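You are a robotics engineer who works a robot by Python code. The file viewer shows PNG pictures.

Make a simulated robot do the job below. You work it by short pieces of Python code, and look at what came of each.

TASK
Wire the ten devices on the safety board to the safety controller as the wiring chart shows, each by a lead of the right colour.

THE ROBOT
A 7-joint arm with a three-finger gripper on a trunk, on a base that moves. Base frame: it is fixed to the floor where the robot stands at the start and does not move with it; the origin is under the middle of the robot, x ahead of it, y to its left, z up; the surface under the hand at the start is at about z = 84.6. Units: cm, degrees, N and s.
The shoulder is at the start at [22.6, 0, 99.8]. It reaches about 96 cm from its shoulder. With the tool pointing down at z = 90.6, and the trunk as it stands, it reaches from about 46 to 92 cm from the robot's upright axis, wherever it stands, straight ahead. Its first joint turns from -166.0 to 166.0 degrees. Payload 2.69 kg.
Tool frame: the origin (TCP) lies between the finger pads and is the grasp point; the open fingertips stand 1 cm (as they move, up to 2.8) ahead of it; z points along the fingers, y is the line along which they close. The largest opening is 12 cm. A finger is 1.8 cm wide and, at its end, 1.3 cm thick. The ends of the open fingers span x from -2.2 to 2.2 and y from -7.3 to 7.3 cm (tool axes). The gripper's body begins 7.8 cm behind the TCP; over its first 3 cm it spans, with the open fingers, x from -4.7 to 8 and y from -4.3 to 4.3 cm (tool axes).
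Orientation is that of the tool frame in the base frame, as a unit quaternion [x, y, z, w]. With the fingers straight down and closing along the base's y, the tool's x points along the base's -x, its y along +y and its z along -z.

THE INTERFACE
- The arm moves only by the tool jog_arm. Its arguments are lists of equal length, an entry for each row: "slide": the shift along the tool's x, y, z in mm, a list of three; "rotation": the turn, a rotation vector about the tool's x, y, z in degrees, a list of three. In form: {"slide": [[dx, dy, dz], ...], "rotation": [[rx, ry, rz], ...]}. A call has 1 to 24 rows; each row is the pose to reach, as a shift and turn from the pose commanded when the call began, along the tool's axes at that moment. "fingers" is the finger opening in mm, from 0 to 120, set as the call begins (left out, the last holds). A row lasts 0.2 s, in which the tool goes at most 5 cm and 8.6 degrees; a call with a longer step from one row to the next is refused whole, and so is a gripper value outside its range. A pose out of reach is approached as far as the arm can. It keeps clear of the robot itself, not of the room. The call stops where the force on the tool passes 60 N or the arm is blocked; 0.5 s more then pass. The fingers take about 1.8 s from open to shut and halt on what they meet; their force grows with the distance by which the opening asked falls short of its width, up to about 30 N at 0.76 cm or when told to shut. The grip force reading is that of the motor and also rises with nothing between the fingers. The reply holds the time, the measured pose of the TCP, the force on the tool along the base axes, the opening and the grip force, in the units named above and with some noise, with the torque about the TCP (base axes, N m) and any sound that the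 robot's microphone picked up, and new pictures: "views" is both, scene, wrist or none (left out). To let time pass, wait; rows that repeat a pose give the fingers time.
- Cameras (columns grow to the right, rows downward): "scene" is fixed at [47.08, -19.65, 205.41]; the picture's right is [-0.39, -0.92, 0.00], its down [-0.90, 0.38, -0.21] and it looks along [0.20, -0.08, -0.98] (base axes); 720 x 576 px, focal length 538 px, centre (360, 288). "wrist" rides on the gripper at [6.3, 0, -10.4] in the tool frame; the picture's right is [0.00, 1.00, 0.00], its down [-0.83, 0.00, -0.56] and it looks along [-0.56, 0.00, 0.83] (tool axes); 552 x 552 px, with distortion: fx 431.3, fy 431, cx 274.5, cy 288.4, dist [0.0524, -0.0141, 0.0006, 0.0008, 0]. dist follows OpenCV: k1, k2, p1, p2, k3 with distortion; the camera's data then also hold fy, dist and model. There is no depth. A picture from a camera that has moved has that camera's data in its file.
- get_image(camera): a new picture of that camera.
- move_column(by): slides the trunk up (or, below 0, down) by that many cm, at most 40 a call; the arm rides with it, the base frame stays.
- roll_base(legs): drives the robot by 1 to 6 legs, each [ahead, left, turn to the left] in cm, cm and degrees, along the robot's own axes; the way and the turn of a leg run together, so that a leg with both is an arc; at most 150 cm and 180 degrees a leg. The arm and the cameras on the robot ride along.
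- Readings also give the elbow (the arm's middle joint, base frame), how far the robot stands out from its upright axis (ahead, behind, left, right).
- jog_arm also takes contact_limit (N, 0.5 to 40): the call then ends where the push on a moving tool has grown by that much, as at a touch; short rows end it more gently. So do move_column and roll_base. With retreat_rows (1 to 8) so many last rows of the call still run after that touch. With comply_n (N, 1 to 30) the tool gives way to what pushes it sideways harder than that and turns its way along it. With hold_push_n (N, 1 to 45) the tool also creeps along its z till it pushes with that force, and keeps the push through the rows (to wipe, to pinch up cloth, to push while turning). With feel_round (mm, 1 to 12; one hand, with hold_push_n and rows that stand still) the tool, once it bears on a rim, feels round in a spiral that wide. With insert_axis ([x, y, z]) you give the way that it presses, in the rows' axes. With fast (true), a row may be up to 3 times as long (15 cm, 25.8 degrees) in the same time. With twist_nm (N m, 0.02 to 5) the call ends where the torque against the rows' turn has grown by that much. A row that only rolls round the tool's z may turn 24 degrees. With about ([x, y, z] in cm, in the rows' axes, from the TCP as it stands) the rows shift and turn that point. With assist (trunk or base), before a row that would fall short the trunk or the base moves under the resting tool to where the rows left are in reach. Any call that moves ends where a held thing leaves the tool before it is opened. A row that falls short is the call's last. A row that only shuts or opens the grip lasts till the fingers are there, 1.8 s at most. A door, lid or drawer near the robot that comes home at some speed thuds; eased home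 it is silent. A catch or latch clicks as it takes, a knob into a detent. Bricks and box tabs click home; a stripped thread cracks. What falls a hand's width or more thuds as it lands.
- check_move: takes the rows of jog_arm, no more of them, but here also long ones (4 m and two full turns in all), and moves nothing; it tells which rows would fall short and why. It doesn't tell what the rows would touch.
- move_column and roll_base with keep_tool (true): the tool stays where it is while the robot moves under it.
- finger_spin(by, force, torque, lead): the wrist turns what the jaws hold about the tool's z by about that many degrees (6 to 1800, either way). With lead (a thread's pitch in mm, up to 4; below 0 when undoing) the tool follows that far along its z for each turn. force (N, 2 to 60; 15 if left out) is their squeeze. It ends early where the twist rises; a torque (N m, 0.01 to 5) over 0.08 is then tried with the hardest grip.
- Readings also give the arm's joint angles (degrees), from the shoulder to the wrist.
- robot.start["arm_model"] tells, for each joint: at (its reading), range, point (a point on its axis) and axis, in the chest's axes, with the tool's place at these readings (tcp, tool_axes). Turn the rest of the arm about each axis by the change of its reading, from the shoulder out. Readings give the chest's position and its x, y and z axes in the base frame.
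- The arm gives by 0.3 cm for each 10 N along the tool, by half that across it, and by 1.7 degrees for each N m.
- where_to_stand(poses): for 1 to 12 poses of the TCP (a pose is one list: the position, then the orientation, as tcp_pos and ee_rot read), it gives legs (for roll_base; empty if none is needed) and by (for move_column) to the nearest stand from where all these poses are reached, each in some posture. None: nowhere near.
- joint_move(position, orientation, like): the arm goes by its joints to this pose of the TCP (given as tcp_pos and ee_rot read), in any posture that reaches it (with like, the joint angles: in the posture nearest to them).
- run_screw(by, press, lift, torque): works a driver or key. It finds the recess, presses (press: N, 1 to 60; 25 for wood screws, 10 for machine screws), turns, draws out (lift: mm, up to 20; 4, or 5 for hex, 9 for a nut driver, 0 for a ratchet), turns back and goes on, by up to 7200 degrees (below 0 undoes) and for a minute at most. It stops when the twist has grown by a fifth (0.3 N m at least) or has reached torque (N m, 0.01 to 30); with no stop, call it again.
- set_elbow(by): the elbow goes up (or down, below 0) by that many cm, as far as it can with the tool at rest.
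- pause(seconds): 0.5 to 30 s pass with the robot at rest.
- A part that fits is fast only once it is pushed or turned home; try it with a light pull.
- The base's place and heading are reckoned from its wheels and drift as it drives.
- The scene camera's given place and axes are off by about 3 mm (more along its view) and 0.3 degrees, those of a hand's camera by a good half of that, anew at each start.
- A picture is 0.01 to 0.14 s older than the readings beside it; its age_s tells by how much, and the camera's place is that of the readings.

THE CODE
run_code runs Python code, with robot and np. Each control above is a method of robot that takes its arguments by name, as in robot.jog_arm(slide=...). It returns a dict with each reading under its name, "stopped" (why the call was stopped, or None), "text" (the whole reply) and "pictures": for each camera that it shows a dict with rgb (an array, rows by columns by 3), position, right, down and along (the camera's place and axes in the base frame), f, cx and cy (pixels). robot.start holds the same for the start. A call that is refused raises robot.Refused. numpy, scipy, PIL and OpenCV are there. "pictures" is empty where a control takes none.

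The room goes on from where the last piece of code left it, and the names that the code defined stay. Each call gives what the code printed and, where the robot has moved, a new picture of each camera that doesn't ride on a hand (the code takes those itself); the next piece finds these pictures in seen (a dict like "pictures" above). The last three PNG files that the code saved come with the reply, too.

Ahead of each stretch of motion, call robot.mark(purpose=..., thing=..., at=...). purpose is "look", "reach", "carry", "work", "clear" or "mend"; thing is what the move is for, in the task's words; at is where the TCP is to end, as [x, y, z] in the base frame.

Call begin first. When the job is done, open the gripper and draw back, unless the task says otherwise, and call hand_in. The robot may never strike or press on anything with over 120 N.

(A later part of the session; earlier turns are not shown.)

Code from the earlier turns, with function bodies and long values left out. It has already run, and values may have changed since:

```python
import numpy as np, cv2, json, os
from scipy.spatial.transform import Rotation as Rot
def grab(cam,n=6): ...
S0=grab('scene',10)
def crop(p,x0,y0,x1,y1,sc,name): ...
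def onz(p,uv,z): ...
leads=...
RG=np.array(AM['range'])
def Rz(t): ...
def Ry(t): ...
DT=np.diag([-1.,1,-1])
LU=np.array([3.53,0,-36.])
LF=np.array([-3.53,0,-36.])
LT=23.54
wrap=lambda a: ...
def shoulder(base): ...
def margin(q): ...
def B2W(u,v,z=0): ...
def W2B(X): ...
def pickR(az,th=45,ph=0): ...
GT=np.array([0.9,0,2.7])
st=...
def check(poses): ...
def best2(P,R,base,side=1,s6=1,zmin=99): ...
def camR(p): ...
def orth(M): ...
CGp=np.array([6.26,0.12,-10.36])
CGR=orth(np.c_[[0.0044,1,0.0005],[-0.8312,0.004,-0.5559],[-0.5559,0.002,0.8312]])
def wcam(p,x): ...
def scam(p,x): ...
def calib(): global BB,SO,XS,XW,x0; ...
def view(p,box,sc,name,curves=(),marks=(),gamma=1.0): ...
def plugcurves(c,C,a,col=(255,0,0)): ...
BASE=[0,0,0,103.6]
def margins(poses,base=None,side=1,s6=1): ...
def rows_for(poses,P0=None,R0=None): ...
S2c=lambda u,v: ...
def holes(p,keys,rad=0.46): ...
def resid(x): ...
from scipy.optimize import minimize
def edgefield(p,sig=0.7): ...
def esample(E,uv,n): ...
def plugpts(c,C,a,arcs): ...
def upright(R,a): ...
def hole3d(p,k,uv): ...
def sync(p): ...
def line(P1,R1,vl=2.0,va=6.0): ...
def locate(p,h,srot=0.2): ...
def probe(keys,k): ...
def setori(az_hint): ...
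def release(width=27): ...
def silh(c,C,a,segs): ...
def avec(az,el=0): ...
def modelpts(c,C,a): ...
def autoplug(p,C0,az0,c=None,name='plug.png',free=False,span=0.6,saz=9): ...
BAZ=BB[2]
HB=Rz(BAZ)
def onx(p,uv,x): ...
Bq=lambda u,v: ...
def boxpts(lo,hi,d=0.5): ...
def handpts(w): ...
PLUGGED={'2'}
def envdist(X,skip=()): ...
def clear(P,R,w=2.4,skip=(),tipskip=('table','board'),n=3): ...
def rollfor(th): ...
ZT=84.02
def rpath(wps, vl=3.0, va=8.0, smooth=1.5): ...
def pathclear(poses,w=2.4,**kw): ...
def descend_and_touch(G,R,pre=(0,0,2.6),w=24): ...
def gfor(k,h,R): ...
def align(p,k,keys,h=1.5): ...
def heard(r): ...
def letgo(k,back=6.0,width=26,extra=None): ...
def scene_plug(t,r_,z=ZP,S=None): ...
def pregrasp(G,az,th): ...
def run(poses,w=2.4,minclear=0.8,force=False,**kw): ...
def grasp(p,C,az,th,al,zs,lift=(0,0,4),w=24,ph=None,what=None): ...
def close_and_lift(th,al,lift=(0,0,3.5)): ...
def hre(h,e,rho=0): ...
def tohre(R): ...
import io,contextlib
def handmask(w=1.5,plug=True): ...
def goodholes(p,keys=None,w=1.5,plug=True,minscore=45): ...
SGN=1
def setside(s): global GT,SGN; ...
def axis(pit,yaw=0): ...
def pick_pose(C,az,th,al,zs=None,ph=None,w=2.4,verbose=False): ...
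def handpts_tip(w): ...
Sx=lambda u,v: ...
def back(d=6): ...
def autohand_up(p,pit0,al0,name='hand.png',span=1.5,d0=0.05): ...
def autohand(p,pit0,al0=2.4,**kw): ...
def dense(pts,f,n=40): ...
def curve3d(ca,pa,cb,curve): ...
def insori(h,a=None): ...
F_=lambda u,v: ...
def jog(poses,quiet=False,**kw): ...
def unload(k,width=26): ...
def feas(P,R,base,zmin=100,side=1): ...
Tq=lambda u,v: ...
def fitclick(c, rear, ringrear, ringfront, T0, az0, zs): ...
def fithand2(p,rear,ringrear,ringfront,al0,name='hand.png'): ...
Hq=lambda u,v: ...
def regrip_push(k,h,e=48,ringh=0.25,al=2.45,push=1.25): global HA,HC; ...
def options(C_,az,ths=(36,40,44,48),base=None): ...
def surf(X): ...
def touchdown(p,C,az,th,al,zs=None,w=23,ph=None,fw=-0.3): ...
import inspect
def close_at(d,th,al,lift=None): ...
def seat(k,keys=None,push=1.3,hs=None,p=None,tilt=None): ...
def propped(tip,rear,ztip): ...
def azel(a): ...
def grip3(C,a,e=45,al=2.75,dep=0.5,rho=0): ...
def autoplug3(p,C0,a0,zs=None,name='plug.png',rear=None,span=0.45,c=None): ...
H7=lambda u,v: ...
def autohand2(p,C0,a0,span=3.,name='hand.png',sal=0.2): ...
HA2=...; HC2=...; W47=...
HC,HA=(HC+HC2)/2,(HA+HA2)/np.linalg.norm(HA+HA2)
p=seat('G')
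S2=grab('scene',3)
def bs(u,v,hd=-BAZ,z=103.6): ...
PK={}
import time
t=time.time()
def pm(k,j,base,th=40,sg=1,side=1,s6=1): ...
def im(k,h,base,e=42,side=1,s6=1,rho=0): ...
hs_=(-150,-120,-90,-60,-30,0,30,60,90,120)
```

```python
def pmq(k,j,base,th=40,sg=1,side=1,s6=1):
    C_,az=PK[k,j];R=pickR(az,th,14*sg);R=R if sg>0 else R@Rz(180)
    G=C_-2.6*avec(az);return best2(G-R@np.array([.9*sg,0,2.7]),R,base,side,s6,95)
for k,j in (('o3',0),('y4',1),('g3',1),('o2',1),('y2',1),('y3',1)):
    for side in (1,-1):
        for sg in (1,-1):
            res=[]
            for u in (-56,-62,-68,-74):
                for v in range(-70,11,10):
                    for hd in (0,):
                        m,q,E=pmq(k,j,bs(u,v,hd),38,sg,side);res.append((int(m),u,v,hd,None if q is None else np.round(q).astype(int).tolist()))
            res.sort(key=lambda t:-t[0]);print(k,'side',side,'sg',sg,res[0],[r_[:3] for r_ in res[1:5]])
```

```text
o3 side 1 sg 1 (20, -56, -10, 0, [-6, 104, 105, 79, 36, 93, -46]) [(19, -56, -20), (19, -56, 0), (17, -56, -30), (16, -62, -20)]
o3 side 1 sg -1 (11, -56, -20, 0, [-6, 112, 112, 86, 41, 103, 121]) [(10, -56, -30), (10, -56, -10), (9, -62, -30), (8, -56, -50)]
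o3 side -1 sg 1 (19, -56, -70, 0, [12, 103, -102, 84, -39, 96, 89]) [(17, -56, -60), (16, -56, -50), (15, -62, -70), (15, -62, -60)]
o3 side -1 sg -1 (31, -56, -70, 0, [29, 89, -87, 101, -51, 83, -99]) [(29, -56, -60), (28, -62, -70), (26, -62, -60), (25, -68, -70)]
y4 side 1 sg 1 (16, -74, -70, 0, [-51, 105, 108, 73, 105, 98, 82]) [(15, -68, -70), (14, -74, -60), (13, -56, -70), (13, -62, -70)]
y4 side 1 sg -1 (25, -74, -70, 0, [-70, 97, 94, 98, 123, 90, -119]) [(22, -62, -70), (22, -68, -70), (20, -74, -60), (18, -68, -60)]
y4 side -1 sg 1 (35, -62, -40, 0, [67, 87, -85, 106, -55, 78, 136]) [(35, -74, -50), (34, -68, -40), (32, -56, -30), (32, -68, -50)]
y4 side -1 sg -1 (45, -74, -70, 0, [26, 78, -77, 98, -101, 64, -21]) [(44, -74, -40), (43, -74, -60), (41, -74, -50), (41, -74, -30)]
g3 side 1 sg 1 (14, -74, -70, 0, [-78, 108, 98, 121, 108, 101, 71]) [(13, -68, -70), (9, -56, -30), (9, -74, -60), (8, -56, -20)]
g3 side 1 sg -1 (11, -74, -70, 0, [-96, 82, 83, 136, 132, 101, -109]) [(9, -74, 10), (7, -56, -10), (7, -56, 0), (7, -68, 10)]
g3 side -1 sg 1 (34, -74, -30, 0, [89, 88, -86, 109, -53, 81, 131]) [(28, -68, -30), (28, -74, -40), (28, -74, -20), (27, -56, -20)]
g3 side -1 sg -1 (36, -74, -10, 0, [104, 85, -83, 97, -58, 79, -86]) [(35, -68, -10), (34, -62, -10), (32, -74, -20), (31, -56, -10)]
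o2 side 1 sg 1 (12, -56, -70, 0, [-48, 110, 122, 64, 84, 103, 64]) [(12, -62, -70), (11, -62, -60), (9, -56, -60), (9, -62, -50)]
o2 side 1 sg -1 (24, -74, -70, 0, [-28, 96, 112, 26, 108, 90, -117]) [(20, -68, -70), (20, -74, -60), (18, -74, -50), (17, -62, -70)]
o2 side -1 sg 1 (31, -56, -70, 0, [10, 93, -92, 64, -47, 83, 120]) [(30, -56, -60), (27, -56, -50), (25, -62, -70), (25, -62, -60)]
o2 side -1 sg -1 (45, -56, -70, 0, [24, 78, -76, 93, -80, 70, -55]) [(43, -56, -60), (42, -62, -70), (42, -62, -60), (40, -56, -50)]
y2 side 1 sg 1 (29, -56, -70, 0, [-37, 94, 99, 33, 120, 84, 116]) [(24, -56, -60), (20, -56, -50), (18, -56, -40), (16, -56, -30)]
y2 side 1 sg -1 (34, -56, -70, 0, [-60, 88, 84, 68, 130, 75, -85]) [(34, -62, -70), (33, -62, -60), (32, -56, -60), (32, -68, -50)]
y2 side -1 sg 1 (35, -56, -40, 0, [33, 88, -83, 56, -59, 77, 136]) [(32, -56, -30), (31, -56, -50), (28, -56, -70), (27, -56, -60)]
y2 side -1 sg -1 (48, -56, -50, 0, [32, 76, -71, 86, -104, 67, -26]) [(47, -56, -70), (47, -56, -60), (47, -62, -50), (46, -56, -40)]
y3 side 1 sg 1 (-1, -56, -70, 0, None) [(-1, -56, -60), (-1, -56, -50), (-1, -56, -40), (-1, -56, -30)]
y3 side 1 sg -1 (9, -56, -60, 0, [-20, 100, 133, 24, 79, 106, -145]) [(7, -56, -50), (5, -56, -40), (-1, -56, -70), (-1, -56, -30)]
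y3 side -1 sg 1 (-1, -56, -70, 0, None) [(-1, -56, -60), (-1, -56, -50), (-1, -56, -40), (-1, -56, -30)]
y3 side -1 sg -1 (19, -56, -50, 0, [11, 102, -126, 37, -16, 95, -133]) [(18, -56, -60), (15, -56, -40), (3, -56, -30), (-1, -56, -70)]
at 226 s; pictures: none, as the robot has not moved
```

```python
hs_=(0,30,45,60,75,90,105,120,150)
def pk_at(u,v,az,base,th=40,sg=1,side=-1,z=85.):
    R=pickR(az+BAZ,th,14*sg);R=R if sg>0 else R@Rz(180)
    return int(best2(B2W(u,v,z)-R@np.array([.9*sg,0,2.7]),R,base,side,1,95)[0])
for uvh in ((-57,-50,0),(-57,-40,0),(-64,-40,0),(-72,-30,0),(-72,-10,0)):
    b=bs(*uvh);print('BASE',uvh,hs_)
    for sg in (1,-1): print(' sg',sg,'picks',{k:pm(k,0,b,38,sg,side=-1) for k in ('g3','o3','y4','o2','y2','y3')})
    for k in ('J','K','H','4','9','10','E','8','3','7','F','A'):
        print('   %2s'%k,[im(k,h,b,side=-1) for h in hs_],[im(k,h,b,side=-1,rho=180) for h in hs_])
    for sg in (1,-1):
        print('  right patch',sg,{az:pk_at(0,-26,az,b,sg=sg) for az in range(-180,180,30)})
        print('  left patch',sg,{az:pk_at(0,28,az,b,sg=sg) for az in range(-180,180,30)})
```

```text
, 30, 45, 60, 75, 90, 105, 120, 150)
 sg 1 picks {'g3': 0, 'o3': 10, 'y4': 23, 'o2': 20, 'y2': 22, 'y3': -1}
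 sg -1 picks {'g3': -1, 'o3': 21, 'y4': 15, 'o2': 36, 'y2': 43, 'y3': -1}
    J [2, 5, 0, -1, -1, 4, 12, 22, 35] [2, 5, 0, -1, -1, 4, 4, 22, 35]
    K [1, -1, -1, -1, -1, -1, 4, 13, 31] [1, -1, -1, -1, -1, -1, 4, 13, 31]
    H [4, 13, 17, 13, 14, 18, 25, 34, 35] [4, 13, 17, 13, 14, 18, 0, 19, 35]
    4 [9, 22, 19, 19, 23, 31, 41, 40, 24] [9, 22, 19, 19, 23, 3, 21, 35, 24]
    9 [6, 17, 14, 14, 17, 23, 33, 41, 27] [6, 17, 14, 14, 17, 3, 16, 30, 27]
   10 [6, 10, 6, 7, 11, 18, 27, 38, 28] [6, 10, 6, 7, 11, -1, 18, 32, 28]
    E [15, 14, 16, 20, 28, 38, 40, 33, 14] [15, 14, 16, 20, 5, 23, 37, 33, 14]
    8 [8, 18, 22, 21, 24, 30, 39, 42, 27] [8, 18, 22, 21, 24, 5, 15, 30, 27]
    3 [11, 22, 27, 26, 30, 37, 44, 39, 22] [11, 22, 27, 26, 25, 2, 20, 35, 22]
    7 [10, 19, 27, 30, 32, 37, 43, 40, 26] [10, 19, 27, 30, 31, 7, 14, 30, 26]
    F [16, 20, 27, 31, 36, 44, 46, 43, -1] [16, 20, 27, 31, 36, 21, 5, 24, -1]
    A [-1, 28, 32, 37, 42, 43, -1, -1, -1] [-1, 28, 32, 26, 3, 23, -1, -1, -1]
  right patch 1 {-180: 14, -150: 9, -120: 6, -90: 5, -60: 7, -30: 10, 0: -1, 30: -1, 60: 7, 90: 18, 120: 35, 150: 24}
  left patch 1 {-180: -1, -150: -1, -120: -1, -90: -1, -60: -1, -30: -1, 0: -1, 30: 35, 60: 28, 90: -1, 120: -1, 150: -1}
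  right patch -1 {-180: 24, -150: 14, -120: 3, -90: 5, -60: 5, -30: 8, 0: 11, 30: -1, 60: -1, 90: 5, 120: 20, 150: 36}
  left patch -1 {-180: -1, -150: -1, -120: -1, -90: -1, -60: -1, -30: -1, 0: -1, 30: -1, 60: 34, 90: 42, 120: -1, 150: -1}
BASE (-57, -40, 0) (0, 30, 45, 60, 75, 90, 105, 120, 150)
 sg 1 picks {'g3': 8, 'o3': 7, 'y4': 31, 'o2': 17, 'y2': 17, 'y3': -1}
 sg -1 picks {'g3': -1, 'o3': 15, 'y4': 19, 'o2': 33, 'y2': 42, 'y3': -1}
    J [1, -1, -1, -1, -1, -1, 4, 13, 31] [1, -1, -1, -1, -1, -1, 4, 13, 31]
    K [-1, -1, -1, -1, -1, -1, 0, 9, 24] [-1, -1, -1, -1, -1, -1, 0, 9, 24]
    H [2, 5, 0, -1, -1, 4, 12, 22, 35] [2, 5, 0, -1, -1, 4, 4, 22, 35]
    4 [8, 7, 5, 8, 14, 22, 32, 38, 23] [8, 7, 5, 8, 13, 10, 26, 38, 23]
    9 [6, 2, 0, 1, 6, 14, 23, 34, 26] [6, 2, 0, 1, 6, 4, 21, 34, 26]
   10 [6, -1, -1, -1, 3, 11, 20, 30, 26] [6, -1, -1, -1, 3, 10, 20, 30, 26]
    E [10, 6, 10, 17, 26, 36, 36, 29, 11] [10, 6, 10, 3, 16, 31, 36, 29, 11]
    8 [6, 10, 7, 7, 11, 18, 28, 38, 28] [6, 10, 7, 7, 11, -1, 18, 32, 28]
    3 [9, 14, 12, 13, 18, 26, 36, 39, 24] [9, 14, 12, 13, 18, 5, 23, 36, 24]
    7 [6, 17, 15, 14, 17, 24, 33, 41, 27] [6, 17, 15, 14, 17, 3, 16, 30, 27]
    F [8, 16, 22, 29, 31, 34, 41, 43, 33] [8, 16, 22, 29, 31, 25, 0, 20, 33]
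    A [20, 29, 32, 38, 44, 45, 41, 26, -1] [20, 29, 32, 29, 6, 14, 32, 26, -1]
  right patch 1 {-180: 13, -150: 8, -120: 7, -90: 5, -60: 8, -30: -1, 0: -1, 30: -1, 60: 4, 90: 22, 120: 31, 150: 20}
  left patch 1 {-180: -1, -150: -1, -120: -1, -90: -1, -60: -1, -30: -1, 0: 28, 30: 34, 60: 38, 90: 14, 120: -1, 150: -1}
  right patch -1 {-180: 21, -150: 12, -120: 1, -90: 4, -60: 5, -30: 7, 0: -1, 30: -1, 60: -1, 90: 4, 120: 19, 150: 33}
  left patch -1 {-180: -1, -150: -1, -120: -1, -90: -1, -60: -1, -30: -1, 0: -1, 30: 27, 60: 33, 90: 42, 120: 47, 150: 17}
BASE (-64, -40, 0) (0, 30, 45, 60, 75, 90, 105, 120, 150)
 sg 1 picks {'g3': 18, 'o3': 5, 'y4': 31, 'o2': -1, 'y2': -1, 'y3': -1}
 sg -1 picks {'g3': 2, 'o3': 13, 'y4': 32, 'o2': 29, 'y2': 40, 'y3': -1}
    J [4, -1, -1, -1, -1, 6, 15, 25, 28] [4, -1, -1, -1, -1, 5, 15, 25, 28]
    K [-1, -1, -1, -1, -1, 3, 13, 22, 25] [-1, -1, -1, -1, -1, 3, 13, 22, 25]
    H [6, 9, 4, 4, 8, 14, 23, 33, 30] [6, 9, 4, 4, 8, 5, 14, 29, 30]
    4 [12, 15, 15, 19, 26, 35, 41, 34, 17] [12, 15, 15, 19, 1, 18, 31, 34, 17]
    9 [9, 10, 9, 11, 18, 26, 36, 38, 21] [9, 10, 9, 11, 9, 13, 28, 38, 21]
   10 [9, 3, 3, 7, 14, 23, 34, 36, 21] [9, 3, 3, 7, 2, 16, 30, 36, 21]
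    E [21, 18, 23, 30, 40, 40, 33, 25, -1] [21, 18, 23, 2, 21, 35, 33, 25, -1]
    8 [9, 17, 15, 17, 22, 30, 40, 38, 22] [9, 17, 15, 17, 15, 10, 25, 38, 22]
    3 [13, 22, 21, 24, 30, 39, 42, 35, 16] [13, 22, 21, 24, 6, 15, 30, 35, 16]
    7 [10, 23, 22, 23, 28, 35, 44, 38, 21] [10, 23, 22, 23, 20, 6, 23, 37, 21]
    F [11, 20, 27, 32, 37, 42, 46, 42, 27] [11, 20, 27, 32, 33, 13, 10, 28, 27]
    A [25, 30, 34, 41, 45, 42, 18, -1, -1] [25, 30, 34, 21, 6, 27, 18, -1, -1]
  right patch 1 {-180: 10, -150: 6, -120: 7, -90: 6, -60: 10, -30: 5, 0: -1, 30: 4, 60: 7, 90: 31, 120: 28, 150: 16}
  left patch 1 {-180: -1, -150: -1, -120: -1, -90: -1, -60: -1, -30: -1, 0: 32, 30: 35, 60: 28, 90: 23, 120: -1, 150: -1}
  right patch -1 {-180: 18, -150: 7, -120: 3, -90: 7, -60: 7, -30: 10, 0: 7, 30: -1, 60: 3, 90: 16, 120: 33, 150: 29}
  left patch -1 {-180: -1, -150: -1, -120: -1, -90: -1, -60: -1, -30: -1, 0: -1, 30: 32, 60: 35, 90: 44, 120: 45, 150: -1}
BASE (-72, -30, 0) (0, 30, 45, 60, 75, 90, 105, 120, 150)
 sg 1 picks {'g3': 29, 'o3': -1, 'y4': 22, 'o2': -1, 'y2': -1, 'y3': -1}
 sg -1 picks {'g3': 24, 'o3': 0, 'y4': 37, 'o2': -1, 'y2': -1, 'y3': -1}
    J [-1, -1, -1, 0, 8, 18, 27, 34, 19] [-1, -1, -1, 0, 8, 18, 27, 34, 19]
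    K [-1, -1, -1, 2, 11, 20, 30, 29, 15] [-1, -1, -1, 2, 11, 20, 30, 29, 15]
    H [10, 2, 1, 5, 11, 20, 30, 38, 22] [10, 2, 1, 5, 6, 15, 30, 38, 22]
    4 [19, 18, 21, 27, 36, 42, 34, 27, 0] [19, 18, 21, 3, 16, 31, 34, 27, 0]
    9 [16, 10, 13, 19, 27, 38, 37, 30, 11] [16, 10, 13, 10, 11, 28, 37, 30, 11]
   10 [10, 7, 11, 18, 27, 37, 35, 28, 10] [10, 7, 11, 2, 18, 30, 35, 28, 10]
    E [28, 31, 38, 43, 40, 33, 23, -1, -1] [28, 26, 1, 20, 34, 33, 23, -1, -1]
    8 [15, 15, 16, 21, 29, 39, 39, 32, 12] [15, 15, 16, 19, 7, 24, 36, 32, 12]
    3 [17, 22, 24, 30, 38, 42, 36, 29, -1] [17, 22, 24, 11, 12, 28, 36, 29, -1]
    7 [15, 20, 21, 25, 32, 42, 40, 33, 11] [15, 20, 21, 24, 1, 20, 34, 33, 11]
    F [11, 23, 28, 28, 31, 38, 44, 39, 23] [11, 23, 28, 28, 25, 2, 20, 36, 23]
    A [26, 32, 38, 45, 44, 40, -1, -1, -1] [26, 32, 28, 4, 16, 35, -1, -1, -1]
  right patch 1 {-180: 5, -150: 6, -120: 7, -90: 9, -60: 14, -30: 11, 0: 10, 30: 19, 60: 21, 90: 32, 120: 20, 150: 10}
  left patch 1 {-180: -1, -150: -1, -120: -1, -90: -1, -60: -1, -30: 25, 0: 31, 30: 37, 60: 17, 90: 26, 120: -1, 150: -1}
  right patch -1 {-180: 9, -150: 3, -120: 6, -90: 6, -60: 8, -30: 13, 0: 12, 30: 10, 60: 18, 90: 34, 120: 34, 150: 21}
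  left patch -1 {-180: -1, -150: -1, -120: -1, -90: -1, -60: -1, -30: -1, 0: 26, 30: 31, 60: 35, 90: 48, 120: 43, 150: -1}
BASE (-72, -10, 0) (0, 30, 45, 60, 75, 90, 105, 120, 150)
 sg 1 picks {'g3': 16, 'o3': -1, 'y4': -1, 'o2': -1, 'y2': -1, 'y3': -1}
 sg -1 picks {'g3': 31, 'o3': -1, 'y4': 28, 'o2': -1, 'y2': -1, 'y3': -1}
    J [-1, -1, 0, 9, 18, 27, 29, 23, 10] [-1, -1, 0, 9, 18, 27, 29, 23, 10]
    K [-1, 2, 11, 20, 30, 29, 22, 15, 4] [-1, 2, 11, 20, 30, 29, 22, 15, 4]
    H [-1, -1, -1, 2, 11, 20, 30, 29, 15] [-1, -1, -1, 2, 11, 20, 30, 29, 15]
    4 [8, 13, 21, 30, 40, 33, 26, 18, -1] [8, 13, 1, 20, 33, 33, 26, 18, -1]
    9 [0, 5, 13, 22, 32, 35, 29, 20, 4] [0, 5, -1, 18, 32, 35, 29, 20, 4]
   10 [0, 8, 16, 25, 36, 32, 25, 17, 2] [0, 8, 8, 23, 36, 32, 25, 17, 2]
    E [28, 40, 43, 39, 31, 20, -1, -1, -1] [28, 5, 24, 38, 31, 20, -1, -1, -1]
    8 [3, 4, 11, 19, 29, 38, 31, 24, 7] [3, 4, 11, 12, 26, 38, 31, 24, 7]
    3 [10, 13, 19, 28, 38, 36, 30, 21, -1] [10, 13, 7, 13, 28, 36, 30, 21, -1]
    7 [6, 5, 10, 18, 27, 38, 33, 26, 9] [6, 5, 10, 3, 22, 33, 33, 26, 9]
    F [10, 2, 1, 5, 11, 20, 30, 38, 22] [10, 2, 1, 5, 6, 15, 30, 38, 22]
    A [24, 36, 43, 44, 43, 38, 31, -1, -1] [24, 36, 23, 3, 22, 37, 31, -1, -1]
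  right patch 1 {-180: 5, -150: 8, -120: 9, -90: 12, -60: 17, -30: 13, 0: 21, 30: 15, 60: 36, 90: 22, 120: 9, 150: 1}
  left patch 1 {-180: -1, -150: -1, -120: -1, -90: 7, -60: 14, -30: 18, 0: 28, 30: 34, 60: 13, 90: 26, 120: 28, 150: -1}
  right patch -1 {-180: 1, -150: 4, -120: 7, -90: 8, -60: 12, -30: 19, 0: 13, 30: 19, 60: 35, 90: 36, 120: 23, 150: 10}
  left patch -1 {-180: -1, -150: -1, -120: -1, -90: -1, -60: 5, -30: 13, 0: 19, 30: 28, 60: 33, 90: 42, 120: 43, 150: 30}
at 226 s; pictures: none, as the robot has not moved
```

```python
def fk(q,base):
    H=Rz(base[2]);Sh=shoulder(base);R3=Rz(-q[0])@Ry(-q[1])@Rz(-q[2]);R4=R3@Ry(-q[3])
    E=H@(R3@LU)+Sh;Wr=E+H@(R4@LF);R=H@R4@Rz(-q[4])@Ry(-q[5])@Rz(-q[6])@DT.T
    return Wr+LT*R[:,2],R,E,Wr
q0=np.array(st['last']['joint angles']);P,R,E,Wr=fk(q0,[0,0,0,st['last']['chest position'][2]+1.6]);print(P,st['last']['tcp_pos'],E,st['last']['elbow'],st['last']['chest position'],LT)
BN=bs(-57,-55);print(BN)
C_,az=PK['o3',0];setside(1)
G,R=pick_pose(C_,az,38,2.68,ZT)
for dz in (0,6,14,22,28):
  for th in (38,25):
    R_=pickR(az,th,10);m,q,E=best2(G+[0,0,dz]-R_@GT,R_,BN,-1,1,95);print(dz,th,int(m),None if q is None else np.round(q),None if q is None else W2B(E))
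Ra=hre(-98,45);Ga=B2W(-13,19,101);m,qa,E=best2(Ga-Ra@GT,Ra,BASE,1,1,95);print(m,np.round(qa))
R_=pickR(az,22,5);m,qb,E=best2(G+[0,0,20]-R_@GT,R_,BN,-1,1,95);print(m,np.round(qb))
for s in np.linspace(0,1,11):
    P,R,E,Wr=fk(qa+(qb-qa)*s,BASE);print('%.1f'%s,'tcp',W2B(P),'elbow',W2B(E),'wrist',W2B(Wr))
```

```text
[ 59.71 -18.32  93.26] [59.6, -18.21, 91.79] [46.81 25.7  95.69] [46.6, 25.79, 94.16] [12.53, 0.07, 101.8] 23.54
[np.float64(0.12809470351307084), np.float64(-72.68241287794764), np.float64(0.0), 103.6]
0 38 15 [  54.  108. -104.   98.  -41.   97.   70.] [ -6.55 -69.29 114.  ]
0 25 17 [ 58. 106. -95. 108. -53.  95.  79.] [ -7.68 -71.13 113.39]
6 38 11 [ 55. 112. -99.  97. -37. 102.  72.] [ -7.6  -69.19 116.67]
6 25 13 [ 58. 110. -89. 105. -48. 101.  79.] [ -8.59 -70.88 116.05]
14 38 5 [ 56. 117. -92.  93. -31. 110.  73.] [ -8.86 -68.47 119.91]
14 25 7 [ 59. 115. -83. 100. -42. 108.  80.] [ -9.67 -69.99 119.37]
22 38 -1 None None
22 25 0 [ 58. 124. -80.  92. -34. 114.  77.] [-11.6  -67.87 124.2 ]
28 38 -1 None None
28 25 -1 None None
29.821316846905063 [-62.  94.  70. 108.  40.  85.  59.]
4.2071961884696805 [ 62. 120. -76.  98. -38. 109.  77.]
0.0 tcp [-12.65  21.52 102.27] elbow [-40.26  54.76 107.43] wrist [-10.33  38.   118.92]
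0.1 tcp [-17.17  12.33 113.77] elbow [-33.79  51.27 109.82] wrist [-12.09  29.57 128.97]
0.2 tcp [-26.31   6.78 123.65] elbow [-28.44  46.61 112.06] wrist [-17.34  23.5  137.57]
0.3 tcp [-37.48   6.68 131.04] elbow [-24.36  41.13 114.1 ] wrist [-24.33  21.09 144.21]
0.4 tcp [-47.42  12.26 135.36] elbow [-21.57  35.14 115.92] wrist [-30.9   22.61 148.54]
0.5 tcp [-53.12  21.99 136.33] elbow [-20.03  28.91 117.49] wrist [-34.98  27.25 150.39]
0.6 tcp [-52.72  32.87 134.08] elbow [-19.69  22.64 118.82] wrist [-35.16  33.2  149.76]
0.7 tcp [-46.22  41.3  129.15] elbow [-20.49  16.48 119.92] wrist [-31.07  38.14 146.88]
0.8 tcp [-35.56  44.12 122.34] elbow [-22.39  10.56 120.82] wrist [-23.57  39.77 142.13]
0.9 tcp [-24.17  39.62 114.71] elbow [-25.38   5.06 121.58] wrist [-14.64  36.44 136.  ]
1.0 tcp [-15.95  28.18 107.37] elbow [-29.45   0.15 122.23] wrist [ -6.95  27.61 129.12]
at 226 s; pictures: none, as the robot has not moved
```

```python
unload('G')
Ra=hre(-85,45);Ga=B2W(-12,22,105)
poses=rpath([back(6),(Ga,Ra)],vl=3.5)
robot.mark(purpose='clear',thing='plug in socket G',at=[float(v) for v in np.round(Ga-Ra@GT,1)])
r=run(poses,w=2.6,minclear=0.4)
print(robot.joint_move.__doc__)
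# candidates for the elbow-right end pose, given at the next stand
for az_,th_,dz,du in ((164,22,20,0),(120,22,20,0),(90,22,22,0),(90,40,22,5),(60,45,22,10)):
    R_=pickR(az_+BAZ,th_,0);Gx=G+[0,0,dz]+HB@[du,0,0];m,qb,E=best2(Gx-R_@GT,R_,BN,-1,1,95);print(az_,th_,dz,du,int(m),None if qb is None else np.round(qb))
```

```text
t 226.4 tcp [59.61, -18.39, 91.9] F [-1.5, 0.1, -5.4] T [0.07, -0.02, 0.0] grip 1.45 30.0 q [-51.5, 77.1, 71.6, 116.8, 60.3, 79.3, 45.9] elb [46.98, 25.54, 94.88]
   err [-0.2  -0.12 -0.22] [ 0.02 -0.22  0.04]
8 rows; clear (0.55, 'tips', 'plugG', 0) margins [31, 32, 34, 34, 33, 32, 31, 30]
every row is in reach
t 229.5 tcp [62.31, -5.8, 106.19] F [0.6, -0.2, -0.4] T [0.03, -0.05, 0.03] grip 2.58 0.1 q [-61.6, 87.9, 55.5, 107.3, 47.3, 90.8, 40.4] elb [42.37, 30.15, 102.66]
   err [-0.19  0.24 -0.08] [-0.2   0.06 -0.07]
None
164 22 20 0 7 [ 65. 116. -72.  99. -39. 107.  77.]
120 22 20 0 15 [ 73. 109. -63. 108. -43.  97. 121.]
90 22 22 0 17 [ 76. 106. -55. 113. -50.  94. 154.]
90 40 22 5 26 [ 78.  98. -59. 107. -47.  85. 144.]
60 45 22 10 10 [ 92. 114. -68. 116. -46.  54. 161.]
at 229 s; pictures: scene
```

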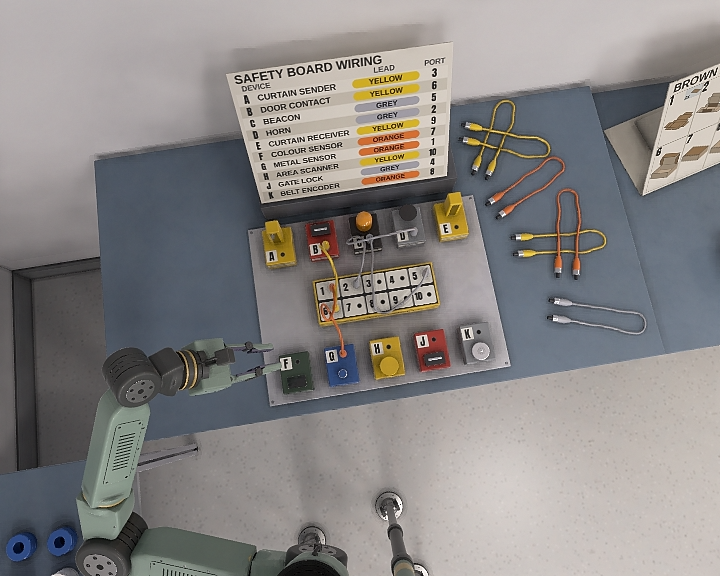

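```python
R_=pickR(130+BAZ,25,0);Gx=G+[0,0,22]+HB@[2,0,0]
m,qb,E=best2(Gx-R_@GT,R_,BN,-1,1,95);print(m,np.round(qb),W2B(E))
Pj=Gx-R_@GT-np.array([BN[0],BN[1],0]);print(W2B(Pj))
robot.mark(purpose='reach',thing='orange lead on the right (for colour sensor F)',at=[float(v) for v in np.round(G-R@GT,1)])
try:
    r=robot.joint_move(position=[float(v) for v in Pj],orientation=[float(v) for v in Rot.from_matrix(R_).as_quat()],like=[float(v) for v in qb]);print(r['text'])
except robot.Refused as e: print('refused',e)
```

```text
13.007465771647304 [ 69. 111. -66.  98. -40. 102. 109.] [-13.45 -74.95 117.73]
[-13.98  27.74 109.37]
refused it found no way there; nothing moved
at 229 s; pictures: scene
```

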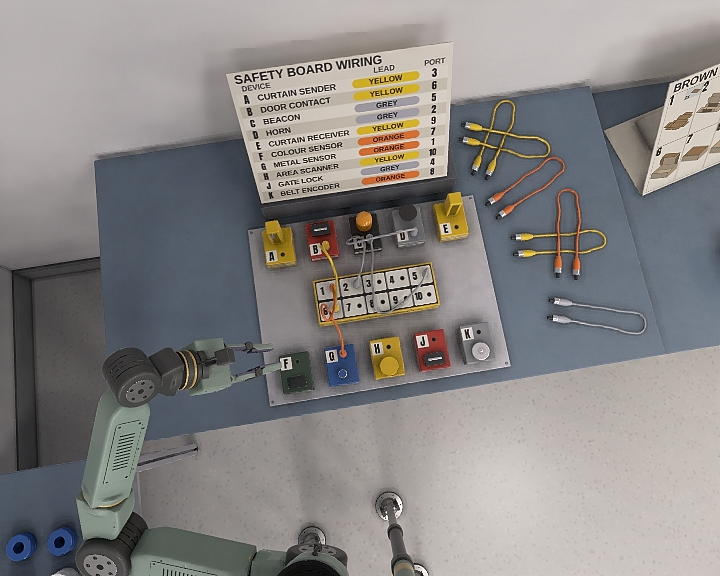

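```python
B0=[0,0,0,st['last']['chest position'][2]+0.15];q0=np.array(st['last']['joint angles']);print(B0)
rng=np.random.default_rng(0)
def evalq(q1,n=9):
    X=[fk(q0+(q1-q0)*s,B0) for s in np.linspace(0,1,n)];Ps=np.array([x[0] for x in X]);A,B=Ps[0],Ps[-1];d=B-A
    t=np.clip((Ps-A)@d/(d@d),0,1);dev=np.linalg.norm(Ps-A-t[:,None]*d,axis=1).max()
    return dev,Ps[:,2].min(),min(x[2][2] for x in X),Ps,X[-1][1]
qt=np.array([69,111,-66,98,-40,102,109.])
def cost(q):
    dev,zm,ez,Ps,R=evalq(q);b=W2B(Ps)
    return np.sum(((q-qt)/[30,30,20,40,30,40,120])**2)+max(0,dev-15)**2+max(0,106-zm)**2+max(0,98-ez)**2+max(0,15-margin(q))**2*.2+max(0,q[2]+35)**2*.1+max(0,110-Ps[-1,2])**2
res=[]
for i in range(12):
    s=minimize(cost,qt+rng.normal(0,20,7),method='Powell',options=dict(maxfev=1200,xtol=.5));res.append((s.fun,s.x))
res.sort(key=lambda t:t[0])
for f,q in res[:4]:
    dev,zm,ez,Ps,R=evalq(q);print('%.1f'%f,np.round(q),'dev %.1f'%dev,W2B(Ps[-1]),tohre(R),'elbow min',ez)
```

```text
[0, 0, 0, 101.93]
4.5 [ 78.  85. -42. 102.   4. 100. 109.] dev 15.2 [-30.1   18.5  124.91] [134.2   9.3 151.7] elbow min 101.6982600811884
4.5 [ 78.  86. -42. 101.   4. 100. 109.] dev 15.2 [-29.95  18.4  125.4 ] [133.5   9.4 151.4] elbow min 102.12051266751476
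4.5 [ 78.  86. -42. 101.   4. 100. 109.] dev 15.2 [-29.82  18.34 125.66] [133.4   9.2 151.4] elbow min 102.30530600314088
4.5 [ 78.  86. -42. 102.   4. 100. 109.] dev 15.1 [-30.    18.33 125.32] [133.5   9.3 151.6] elbow min 102.0510079980015
at 229 s; pictures: none, as the robot has not moved
```

```python
def cost(q):
    dev,zm,ez,Ps,R=evalq(q)
    return np.sum(((q-qt)/[30,30,20,40,30,40,60])**2)+max(0,dev-17.5)**2+max(0,106-zm)**2+max(0,98-ez)**2+max(0,15-margin(q))**2*.2+max(0,q[2]+40)**2*.1+max(0,110-Ps[-1,2])**2+max(0,-25-W2B(Ps[-1])[0])**2*.1
s=minimize(cost,res[0][1],method='Powell',options=dict(maxfev=2500,xtol=.3));q=s.x
dev,zm,ez,Ps,R_=evalq(q);print(np.round(q),dev,W2B(Ps),tohre(R_))
try:
    r=robot.joint_move(position=[float(v) for v in Ps[-1]],orientation=[float(v) for v in Rot.from_matrix(R_).as_quat()],like=[float(v) for v in q]);print(r['text']);st['last']=r
except robot.Refused as e: print('refused',e)
```

```text
[ 75.  88. -44.  94.   2. 100. 109.] 17.65032392821415 [[-12.5   24.62 106.37]
 [-16.15  14.28 115.34]
 [-23.39   7.93 123.21]
 [-31.47   6.58 129.46]
 [-37.57   9.59 133.68]
 [-39.72  14.94 135.54]
 [-37.38  19.83 134.89]
 [-31.72  21.63 131.74]
 [-25.19  18.79 126.29]] [130.2   6.8 153.4]
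time: 235.4
tcp_pos: [48.52, -8.55, 126.16]
ee_rot: [0.709, -0.237, -0.469, -0.471]
wrist_force: [-0.1, -0.4, 0.4]
ft_torque: [0.0, -0.02, 0.02]
grip_width: 2.58
finger_force: 0.1
joint angles: [90.9, 111.3, -67.9, 94.2, 22.4, 106.2, 80.9]
elbow: [25.43, -33.16, 116.4]
trunk travel left (down, up): [-59.4, 1.9]
robot x, y, heading: [0.01, -0.41, -0.2]
stands out: [64.7, 30.6, 30.6, 39.9]
chest position: [12.56, -0.01, 101.78]
chest axes: [[1.0, 0.0, -0.0001], [0.0, 1.0, 0.0001], [0.0001, -0.0001, 1.0]]
at 235 s; pictures: scene
```

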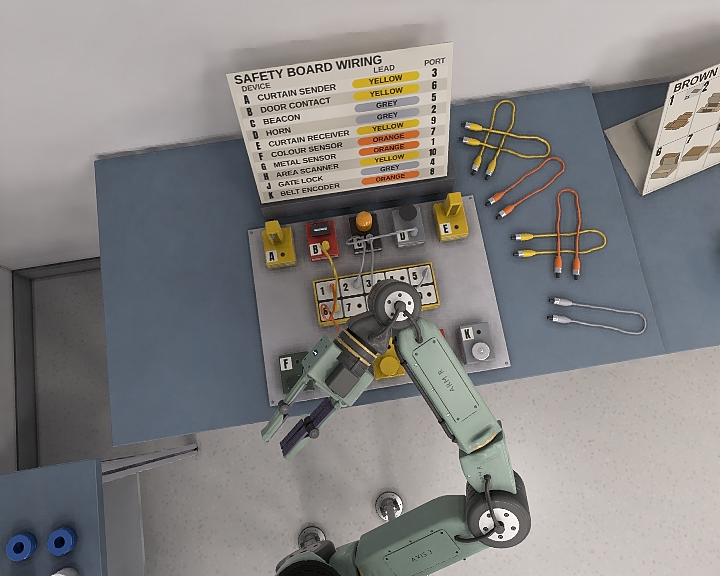

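```python
sc=scam(S0,XS)
for nm,uv,z in (('sign base back-left',(605,130),84),('sign front-left',(643,194),84),('sign bottom right',(720,166),84),('sign top-left z=105',(669,82),105),('sign top-left z=119',(669,82),119),('floor',(719,575),0),('floor',(719,350),0),('table edge',(719,346),84),('table edge',(500,385),84)):
    print(nm,W2B(onz(sc,uv,z)))
P,R_,E,Wr=fk(np.array(r['joint angles']),[0.13,-72.7,0,101.9]);print(W2B(P),W2B(E),W2B(Wr))
S=grab('scene',4);view(S,(420,0,720,576),2,'s.png');
```

```text
sign base back-left [ 32.05 -62.24  84.  ]
sign front-left [ 14.26 -66.88  84.  ]
sign bottom right [ 18.22 -87.24  84.  ]
sign top-left z=105 [ 30.82 -66.08 105.  ]
sign top-left z=119 [ 23.2 -55.8 119. ]
floor [-100.84 -105.95    0.  ]
floor [ -25.26 -129.69    0.  ]
table edge [-23.82 -73.79  84.  ]
table edge [-24.3  -23.29  84.  ]
[ -7.88 -51.85 126.42] [-24.56 -81.17 116.21] [  7.19 -69.72 129.21]
at 235 s; pictures: s.png
```

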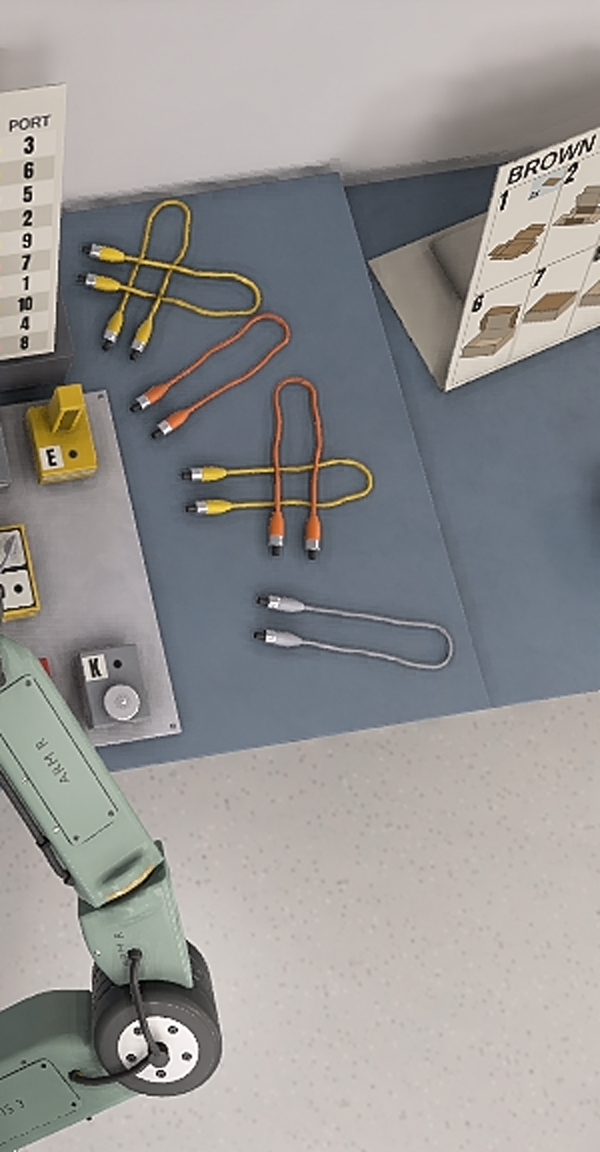

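```python
r=robot.roll_base(legs=[[0,-72,0]]);print(r['text']);st['last']=r
S=grab('scene',4);fs=view(S,(420,100,720,576),2,'s.png');W48=grab('wrist',1);crop(W48,0,0,552,552,1.5,'w.png')
```

```text
time: 241.3
tcp_pos: [48.94, -82.09, 126.19]
ee_rot: [0.71, -0.235, -0.469, -0.47]
wrist_force: [-0.2, 0.6, -0.8]
ft_torque: [-0.01, 0.0, -0.01]
grip_width: 2.58
finger_force: 0.0
joint angles: [90.9, 111.3, -67.9, 94.2, 22.4, 106.2, 80.9]
elbow: [25.67, -106.46, 116.0]
trunk travel left (down, up): [-59.5, 1.8]
robot x, y, heading: [0.42, -73.56, 0.0]
stands out: [64.7, 30.6, 30.6, 39.9]
chest position: [13.08, -73.64, 101.84]
chest axes: [[1.0, 0.0002, 0.0], [-0.0002, 1.0, 0.0006], [0.0, -0.0006, 1.0]]
at 241 s; pictures: scene, s.png, w.png
```

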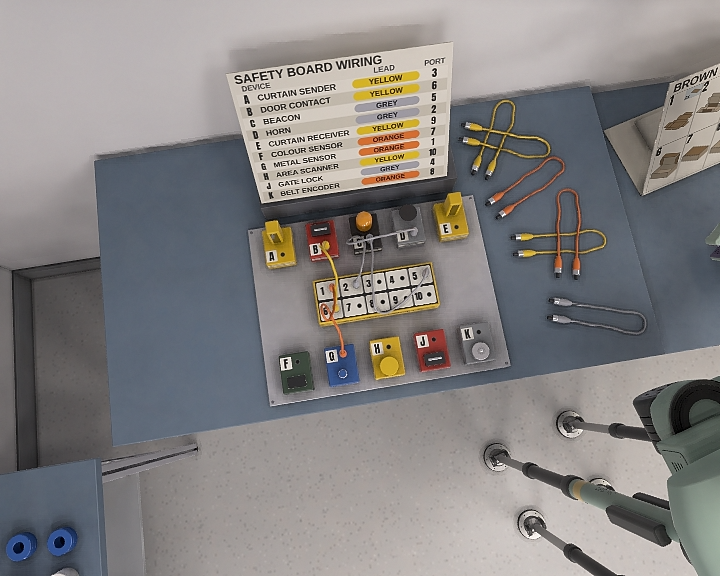

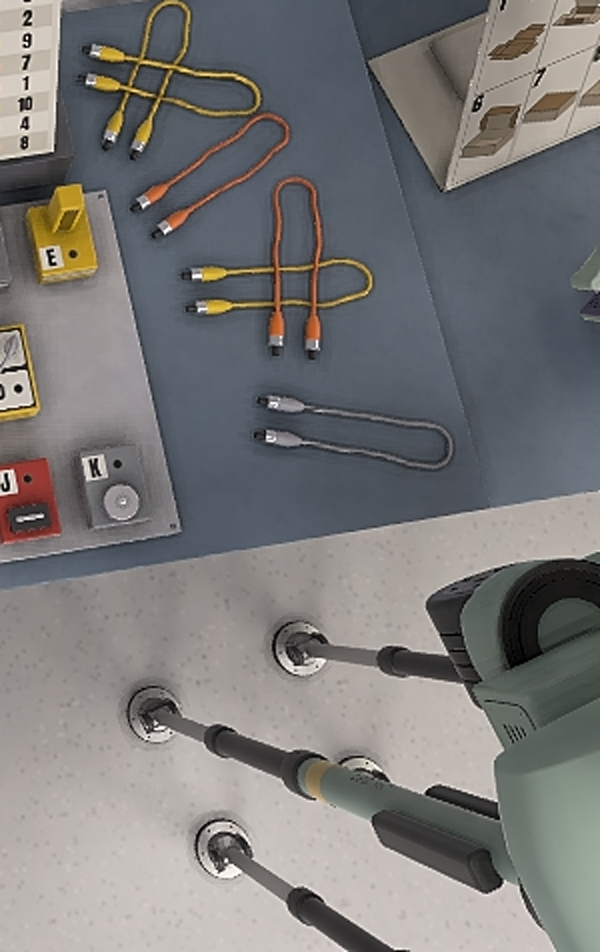

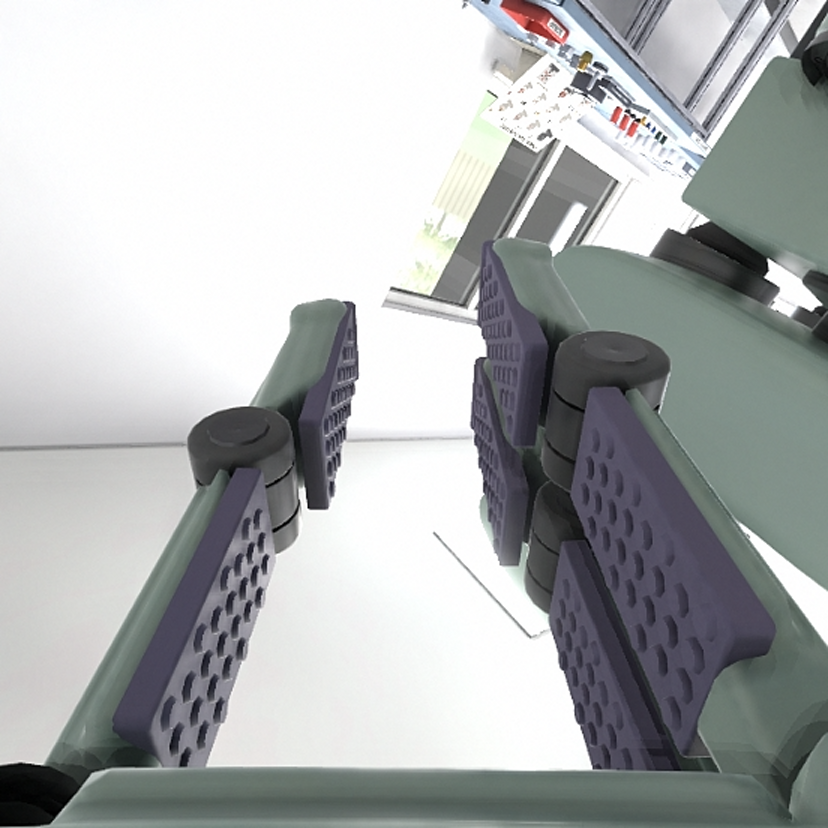

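```python
SIDE=-1;DR=np.eye(3);Dt=np.zeros(3)
def toolpose(p):
    R=orth(camR(p))@CGR.T;P=p['position']-R@CGp;return DR@P+Dt,DR@R
def meas(r): return DR@np.array(r['tcp_pos'])+Dt,DR@Rot.from_quat(r['ee_rot']).as_matrix()
def setbase():
    global BASE
    x,y,h=st['last']['robot x, y, heading'];X=DR@[x,y,0]+Dt;BASE=[X[0],X[1],h+np.degrees(np.arctan2(DR[1,0],DR[0,0])),103.];print('base',W2B(X),BASE[2]-BAZ)
def margins(poses,base=None,side=None,s6=1):
    return [int(best2(P,R,BASE if base is None else base,side or SIDE,s6,zmin=97)[0]) for P,R in poses]
def feas(P,R,base=None,zmin=97,side=None): return int(best2(P,R,base or BASE,side or SIDE,zmin=zmin)[0])
def options(C_,az,ths=(36,40,44,48),base=None):
    s0=SGN
    for sg in (1,-1):
        setside(sg)
        for th in ths:
            al=max(2.45,3.1*np.cos(np.radians(th))+.27)
            print(sg,th,end=' ');buf=io.StringIO()
            with contextlib.redirect_stdout(buf): G,R=pick_pose(C_,az,th,al,verbose=True)
            m,q,E=best2(G-R@GT,R,base or BASE,SIDE,zmin=96);print(buf.getvalue().strip(),clear(G-R@GT,R,n=2),'m',int(m),None if q is None else np.round(q))
    setside(s0)
def unload(k,width=26):
    F=np.array(st['last']['wrist_force']);up=max(0.,F[2])*0.042
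    robot.mark(purpose='clear',thing='plug in socket '+k,at=[float(v) for v in np.round(st['P']+[0,0,up]-6*st['R'][:,2],1)])
    r=jog([(st['P']+[0,0,up*0.6],st['R']),(st['P']+[0,0,up],st['R'])]);PLUGGED.add(k)
    r=jog([(st['P'],st['R'])],fingers=width,quiet=True);sync(grab('wrist',1));return r
setbase();sync(W48);setside(1)
C_,az=PK['o3',0];th=38;G,R=pick_pose(C_,az,th,2.68,ZT,verbose=True)
Rv=pick_pose(C_,az,30,2.6,ZT,ph=8)[1]
poses=rpath([(B2W(-2,-44,106),pickR(135+BAZ,48,0)),(G+[0,0,7]-2*avec(az),Rv)],vl=3.8)
robot.mark(purpose='reach',thing='orange lead, first plug (for colour sensor F)',at=[float(v) for v in np.round(G-R@GT,1)])
print(margins(poses));r=check(poses+[(G-R@GT,R)])
if 'every row' in r['text']:
    r=run(poses,w=2.6,fingers=24)
    W49=grab('wrist',1);c=wcam(W49,XW)
    view(W49,(0,0,552,552),2,'w.png',sum([plugcurves(c,PK[k][0],avec(PK[k][1])) for k in PK if k[0] in('o3','g3','y4')],[]))
```

```text
base [-56.51 -55.78   0.  ] 13.72709676842335
roll 14.0 depth 0.21
[13, 12, 11, 12, 14, 14, 13, 12, 12, 11, 12, 12]
every row is in reach
12 rows; clear (10.78, 'links', 'table', 11) margins [13, 12, 11, 12, 14, 14, 13, 12, 12, 11, 12, 12]
every row is in reach
t 244.1 tcp [61.81, -75.34, 94.22] F [0.0, 0.3, -0.7] T [0.0, -0.02, 0.02] grip 2.39 0.1 q [57.3, 110.3, -89.0, 98.7, -43.2, 104.3, 75.8] elb [44.17, -100.24, 114.53]
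   err [-0.21  0.02 -0.09] [ 0.04  0.01 -0.04]
at 244 s; pictures: scene, w.png
```

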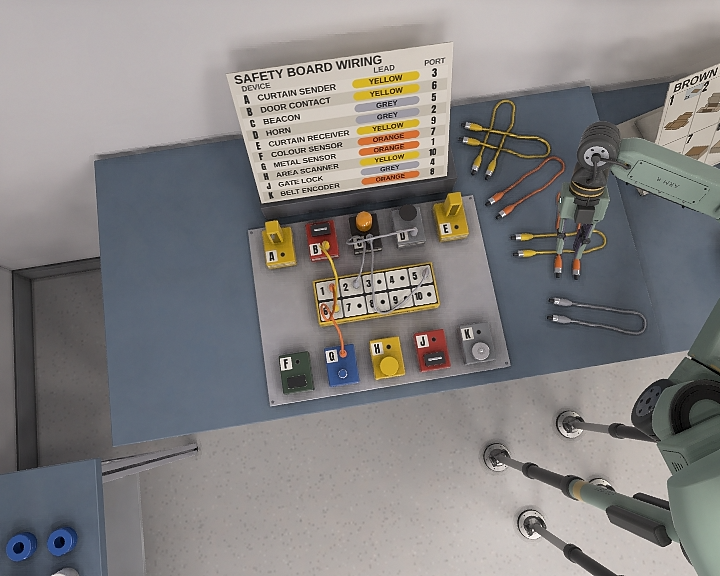

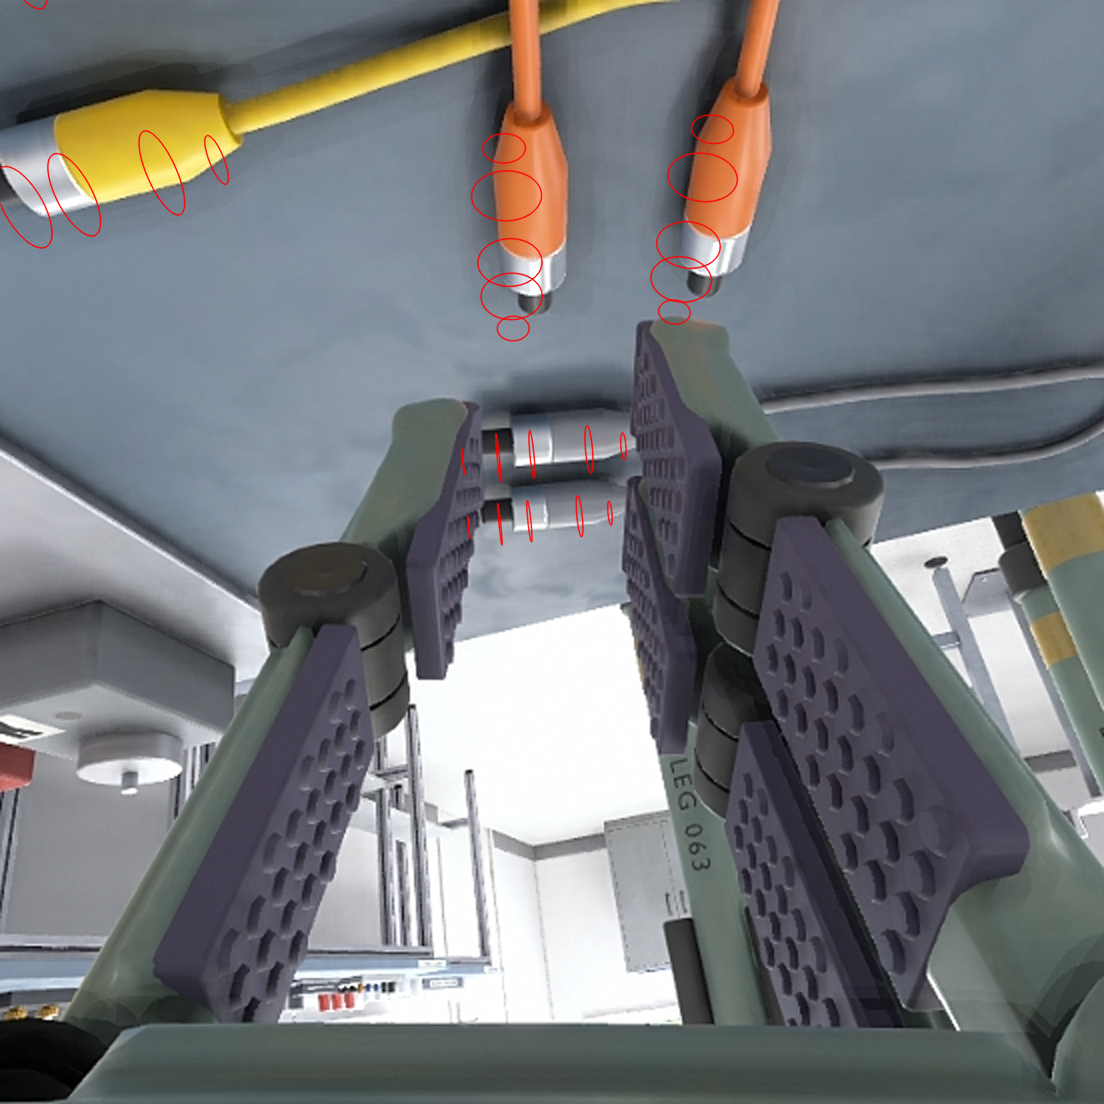

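```python
ds=[]
for j in (1,0):
    C0,a0=PK['o3',j];Cb,azb=autoplug(W49,C0-0.9*avec(a0)+0.5*avec(a0+90),a0,free=True);ds.append(Cb-C0)
print(ds);Dt=Dt-np.mean(ds,0)*[1,1,0];Cb=Cb-np.mean(ds,0)*[1,1,0];setbase()
def hm(u,v,z,h,e,base=None,rho=0):
    R=hre(h,e,rho);return int(best2(B2W(u,v,z)-R@GT,R,base or BASE,-1,1,97)[0])
for b in (BASE,bs(-66,-30,13.7),bs(-72,-20,13.7)):
    print(W2B([b[0],b[1],0]))
    for u,v in ((-5,-40),(-12,-20),(-15,0),(-12,20),(0,38)):
        print(' ',(u,v),{(h,e):hm(u,v,125,h,e,b) for h in (30,60,90) for e in (15,38)})
```

```text
free fit [ 0.15  0.06  0.97  0.46 -0.01] score 7.39
plug ring front [ 55.59 -77.55  84.76] [ -1.96 -46.57  84.76] az 150.8 shift [0.14 0.05 1.23] score 7.38
free fit [ 0.19  0.03  1.05 -0.01 -0.  ] score 6.91
plug ring front [ 57.63 -73.9   84.76] [ -0.85 -42.54  84.76] az 151.5 shift [0.19 0.03 1.05] score 6.91
[array([ 0.36, -0.89,  0.  ]), array([ 0.34, -0.84,  0.  ])]
base [-57.07 -55.     0.  ] 13.72709676842335
[-57.07 -55.     0.  ]
  (-5, -40) {(30, 15): 3, (30, 38): 15, (60, 15): 13, (60, 38): 25, (90, 15): 30, (90, 38): 24}
  (-12, -20) {(30, 15): 0, (30, 38): -1, (60, 15): 6, (60, 38): 14, (90, 15): 16, (90, 38): 24}
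  (-15, 0) {(30, 15): -1, (30, 38): -1, (60, 15): 19, (60, 38): 10, (90, 15): 26, (90, 38): 21}
  (-12, 20) {(30, 15): 25, (30, 38): 11, (60, 15): 20, (60, 38): 17, (90, 15): 37, (90, 38): 23}
  (0, 38) {(30, 15): -1, (30, 38): -1, (60, 15): -1, (60, 38): -1, (90, 15): -1, (90, 38): -1}
[-66. -30.   0.]
  (-5, -40) {(30, 15): 28, (30, 38): 24, (60, 15): 35, (60, 38): 19, (90, 15): 12, (90, 38): 3}
  (-12, -20) {(30, 15): 5, (30, 38): 19, (60, 15): 18, (60, 38): 25, (90, 15): 36, (90, 38): 22}
  (-15, 0) {(30, 15): 5, (30, 38): 5, (60, 15): 8, (60, 38): 19, (90, 15): 22, (90, 38): 25}
  (-12, 20) {(30, 15): 7, (30, 38): 4, (60, 15): 23, (60, 38): 17, (90, 15): 35, (90, 38): 25}
  (0, 38) {(30, 15): 15, (30, 38): 14, (60, 15): 29, (60, 38): 22, (90, 15): 40, (90, 38): 19}
[-72. -20.   0.]
  (-5, -40) {(30, 15): 41, (30, 38): 23, (60, 15): 25, (60, 38): 11, (90, 15): -1, (90, 38): -1}
  (-12, -20) {(30, 15): 16, (30, 38): 24, (60, 15): 35, (60, 38): 24, (90, 15): 26, (90, 38): 13}
  (-15, 0) {(30, 15): 5, (30, 38): 14, (60, 15): 15, (60, 38): 24, (90, 15): 34, (90, 38): 23}
  (-12, 20) {(30, 15): 14, (30, 38): 9, (60, 15): 21, (60, 38): 20, (90, 15): 38, (90, 38): 25}
  (0, 38) {(30, 15): 18, (30, 38): 15, (60, 15): 35, (60, 38): 23, (90, 15): 39, (90, 38): 20}
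at 244 s; pictures: plug.png
```

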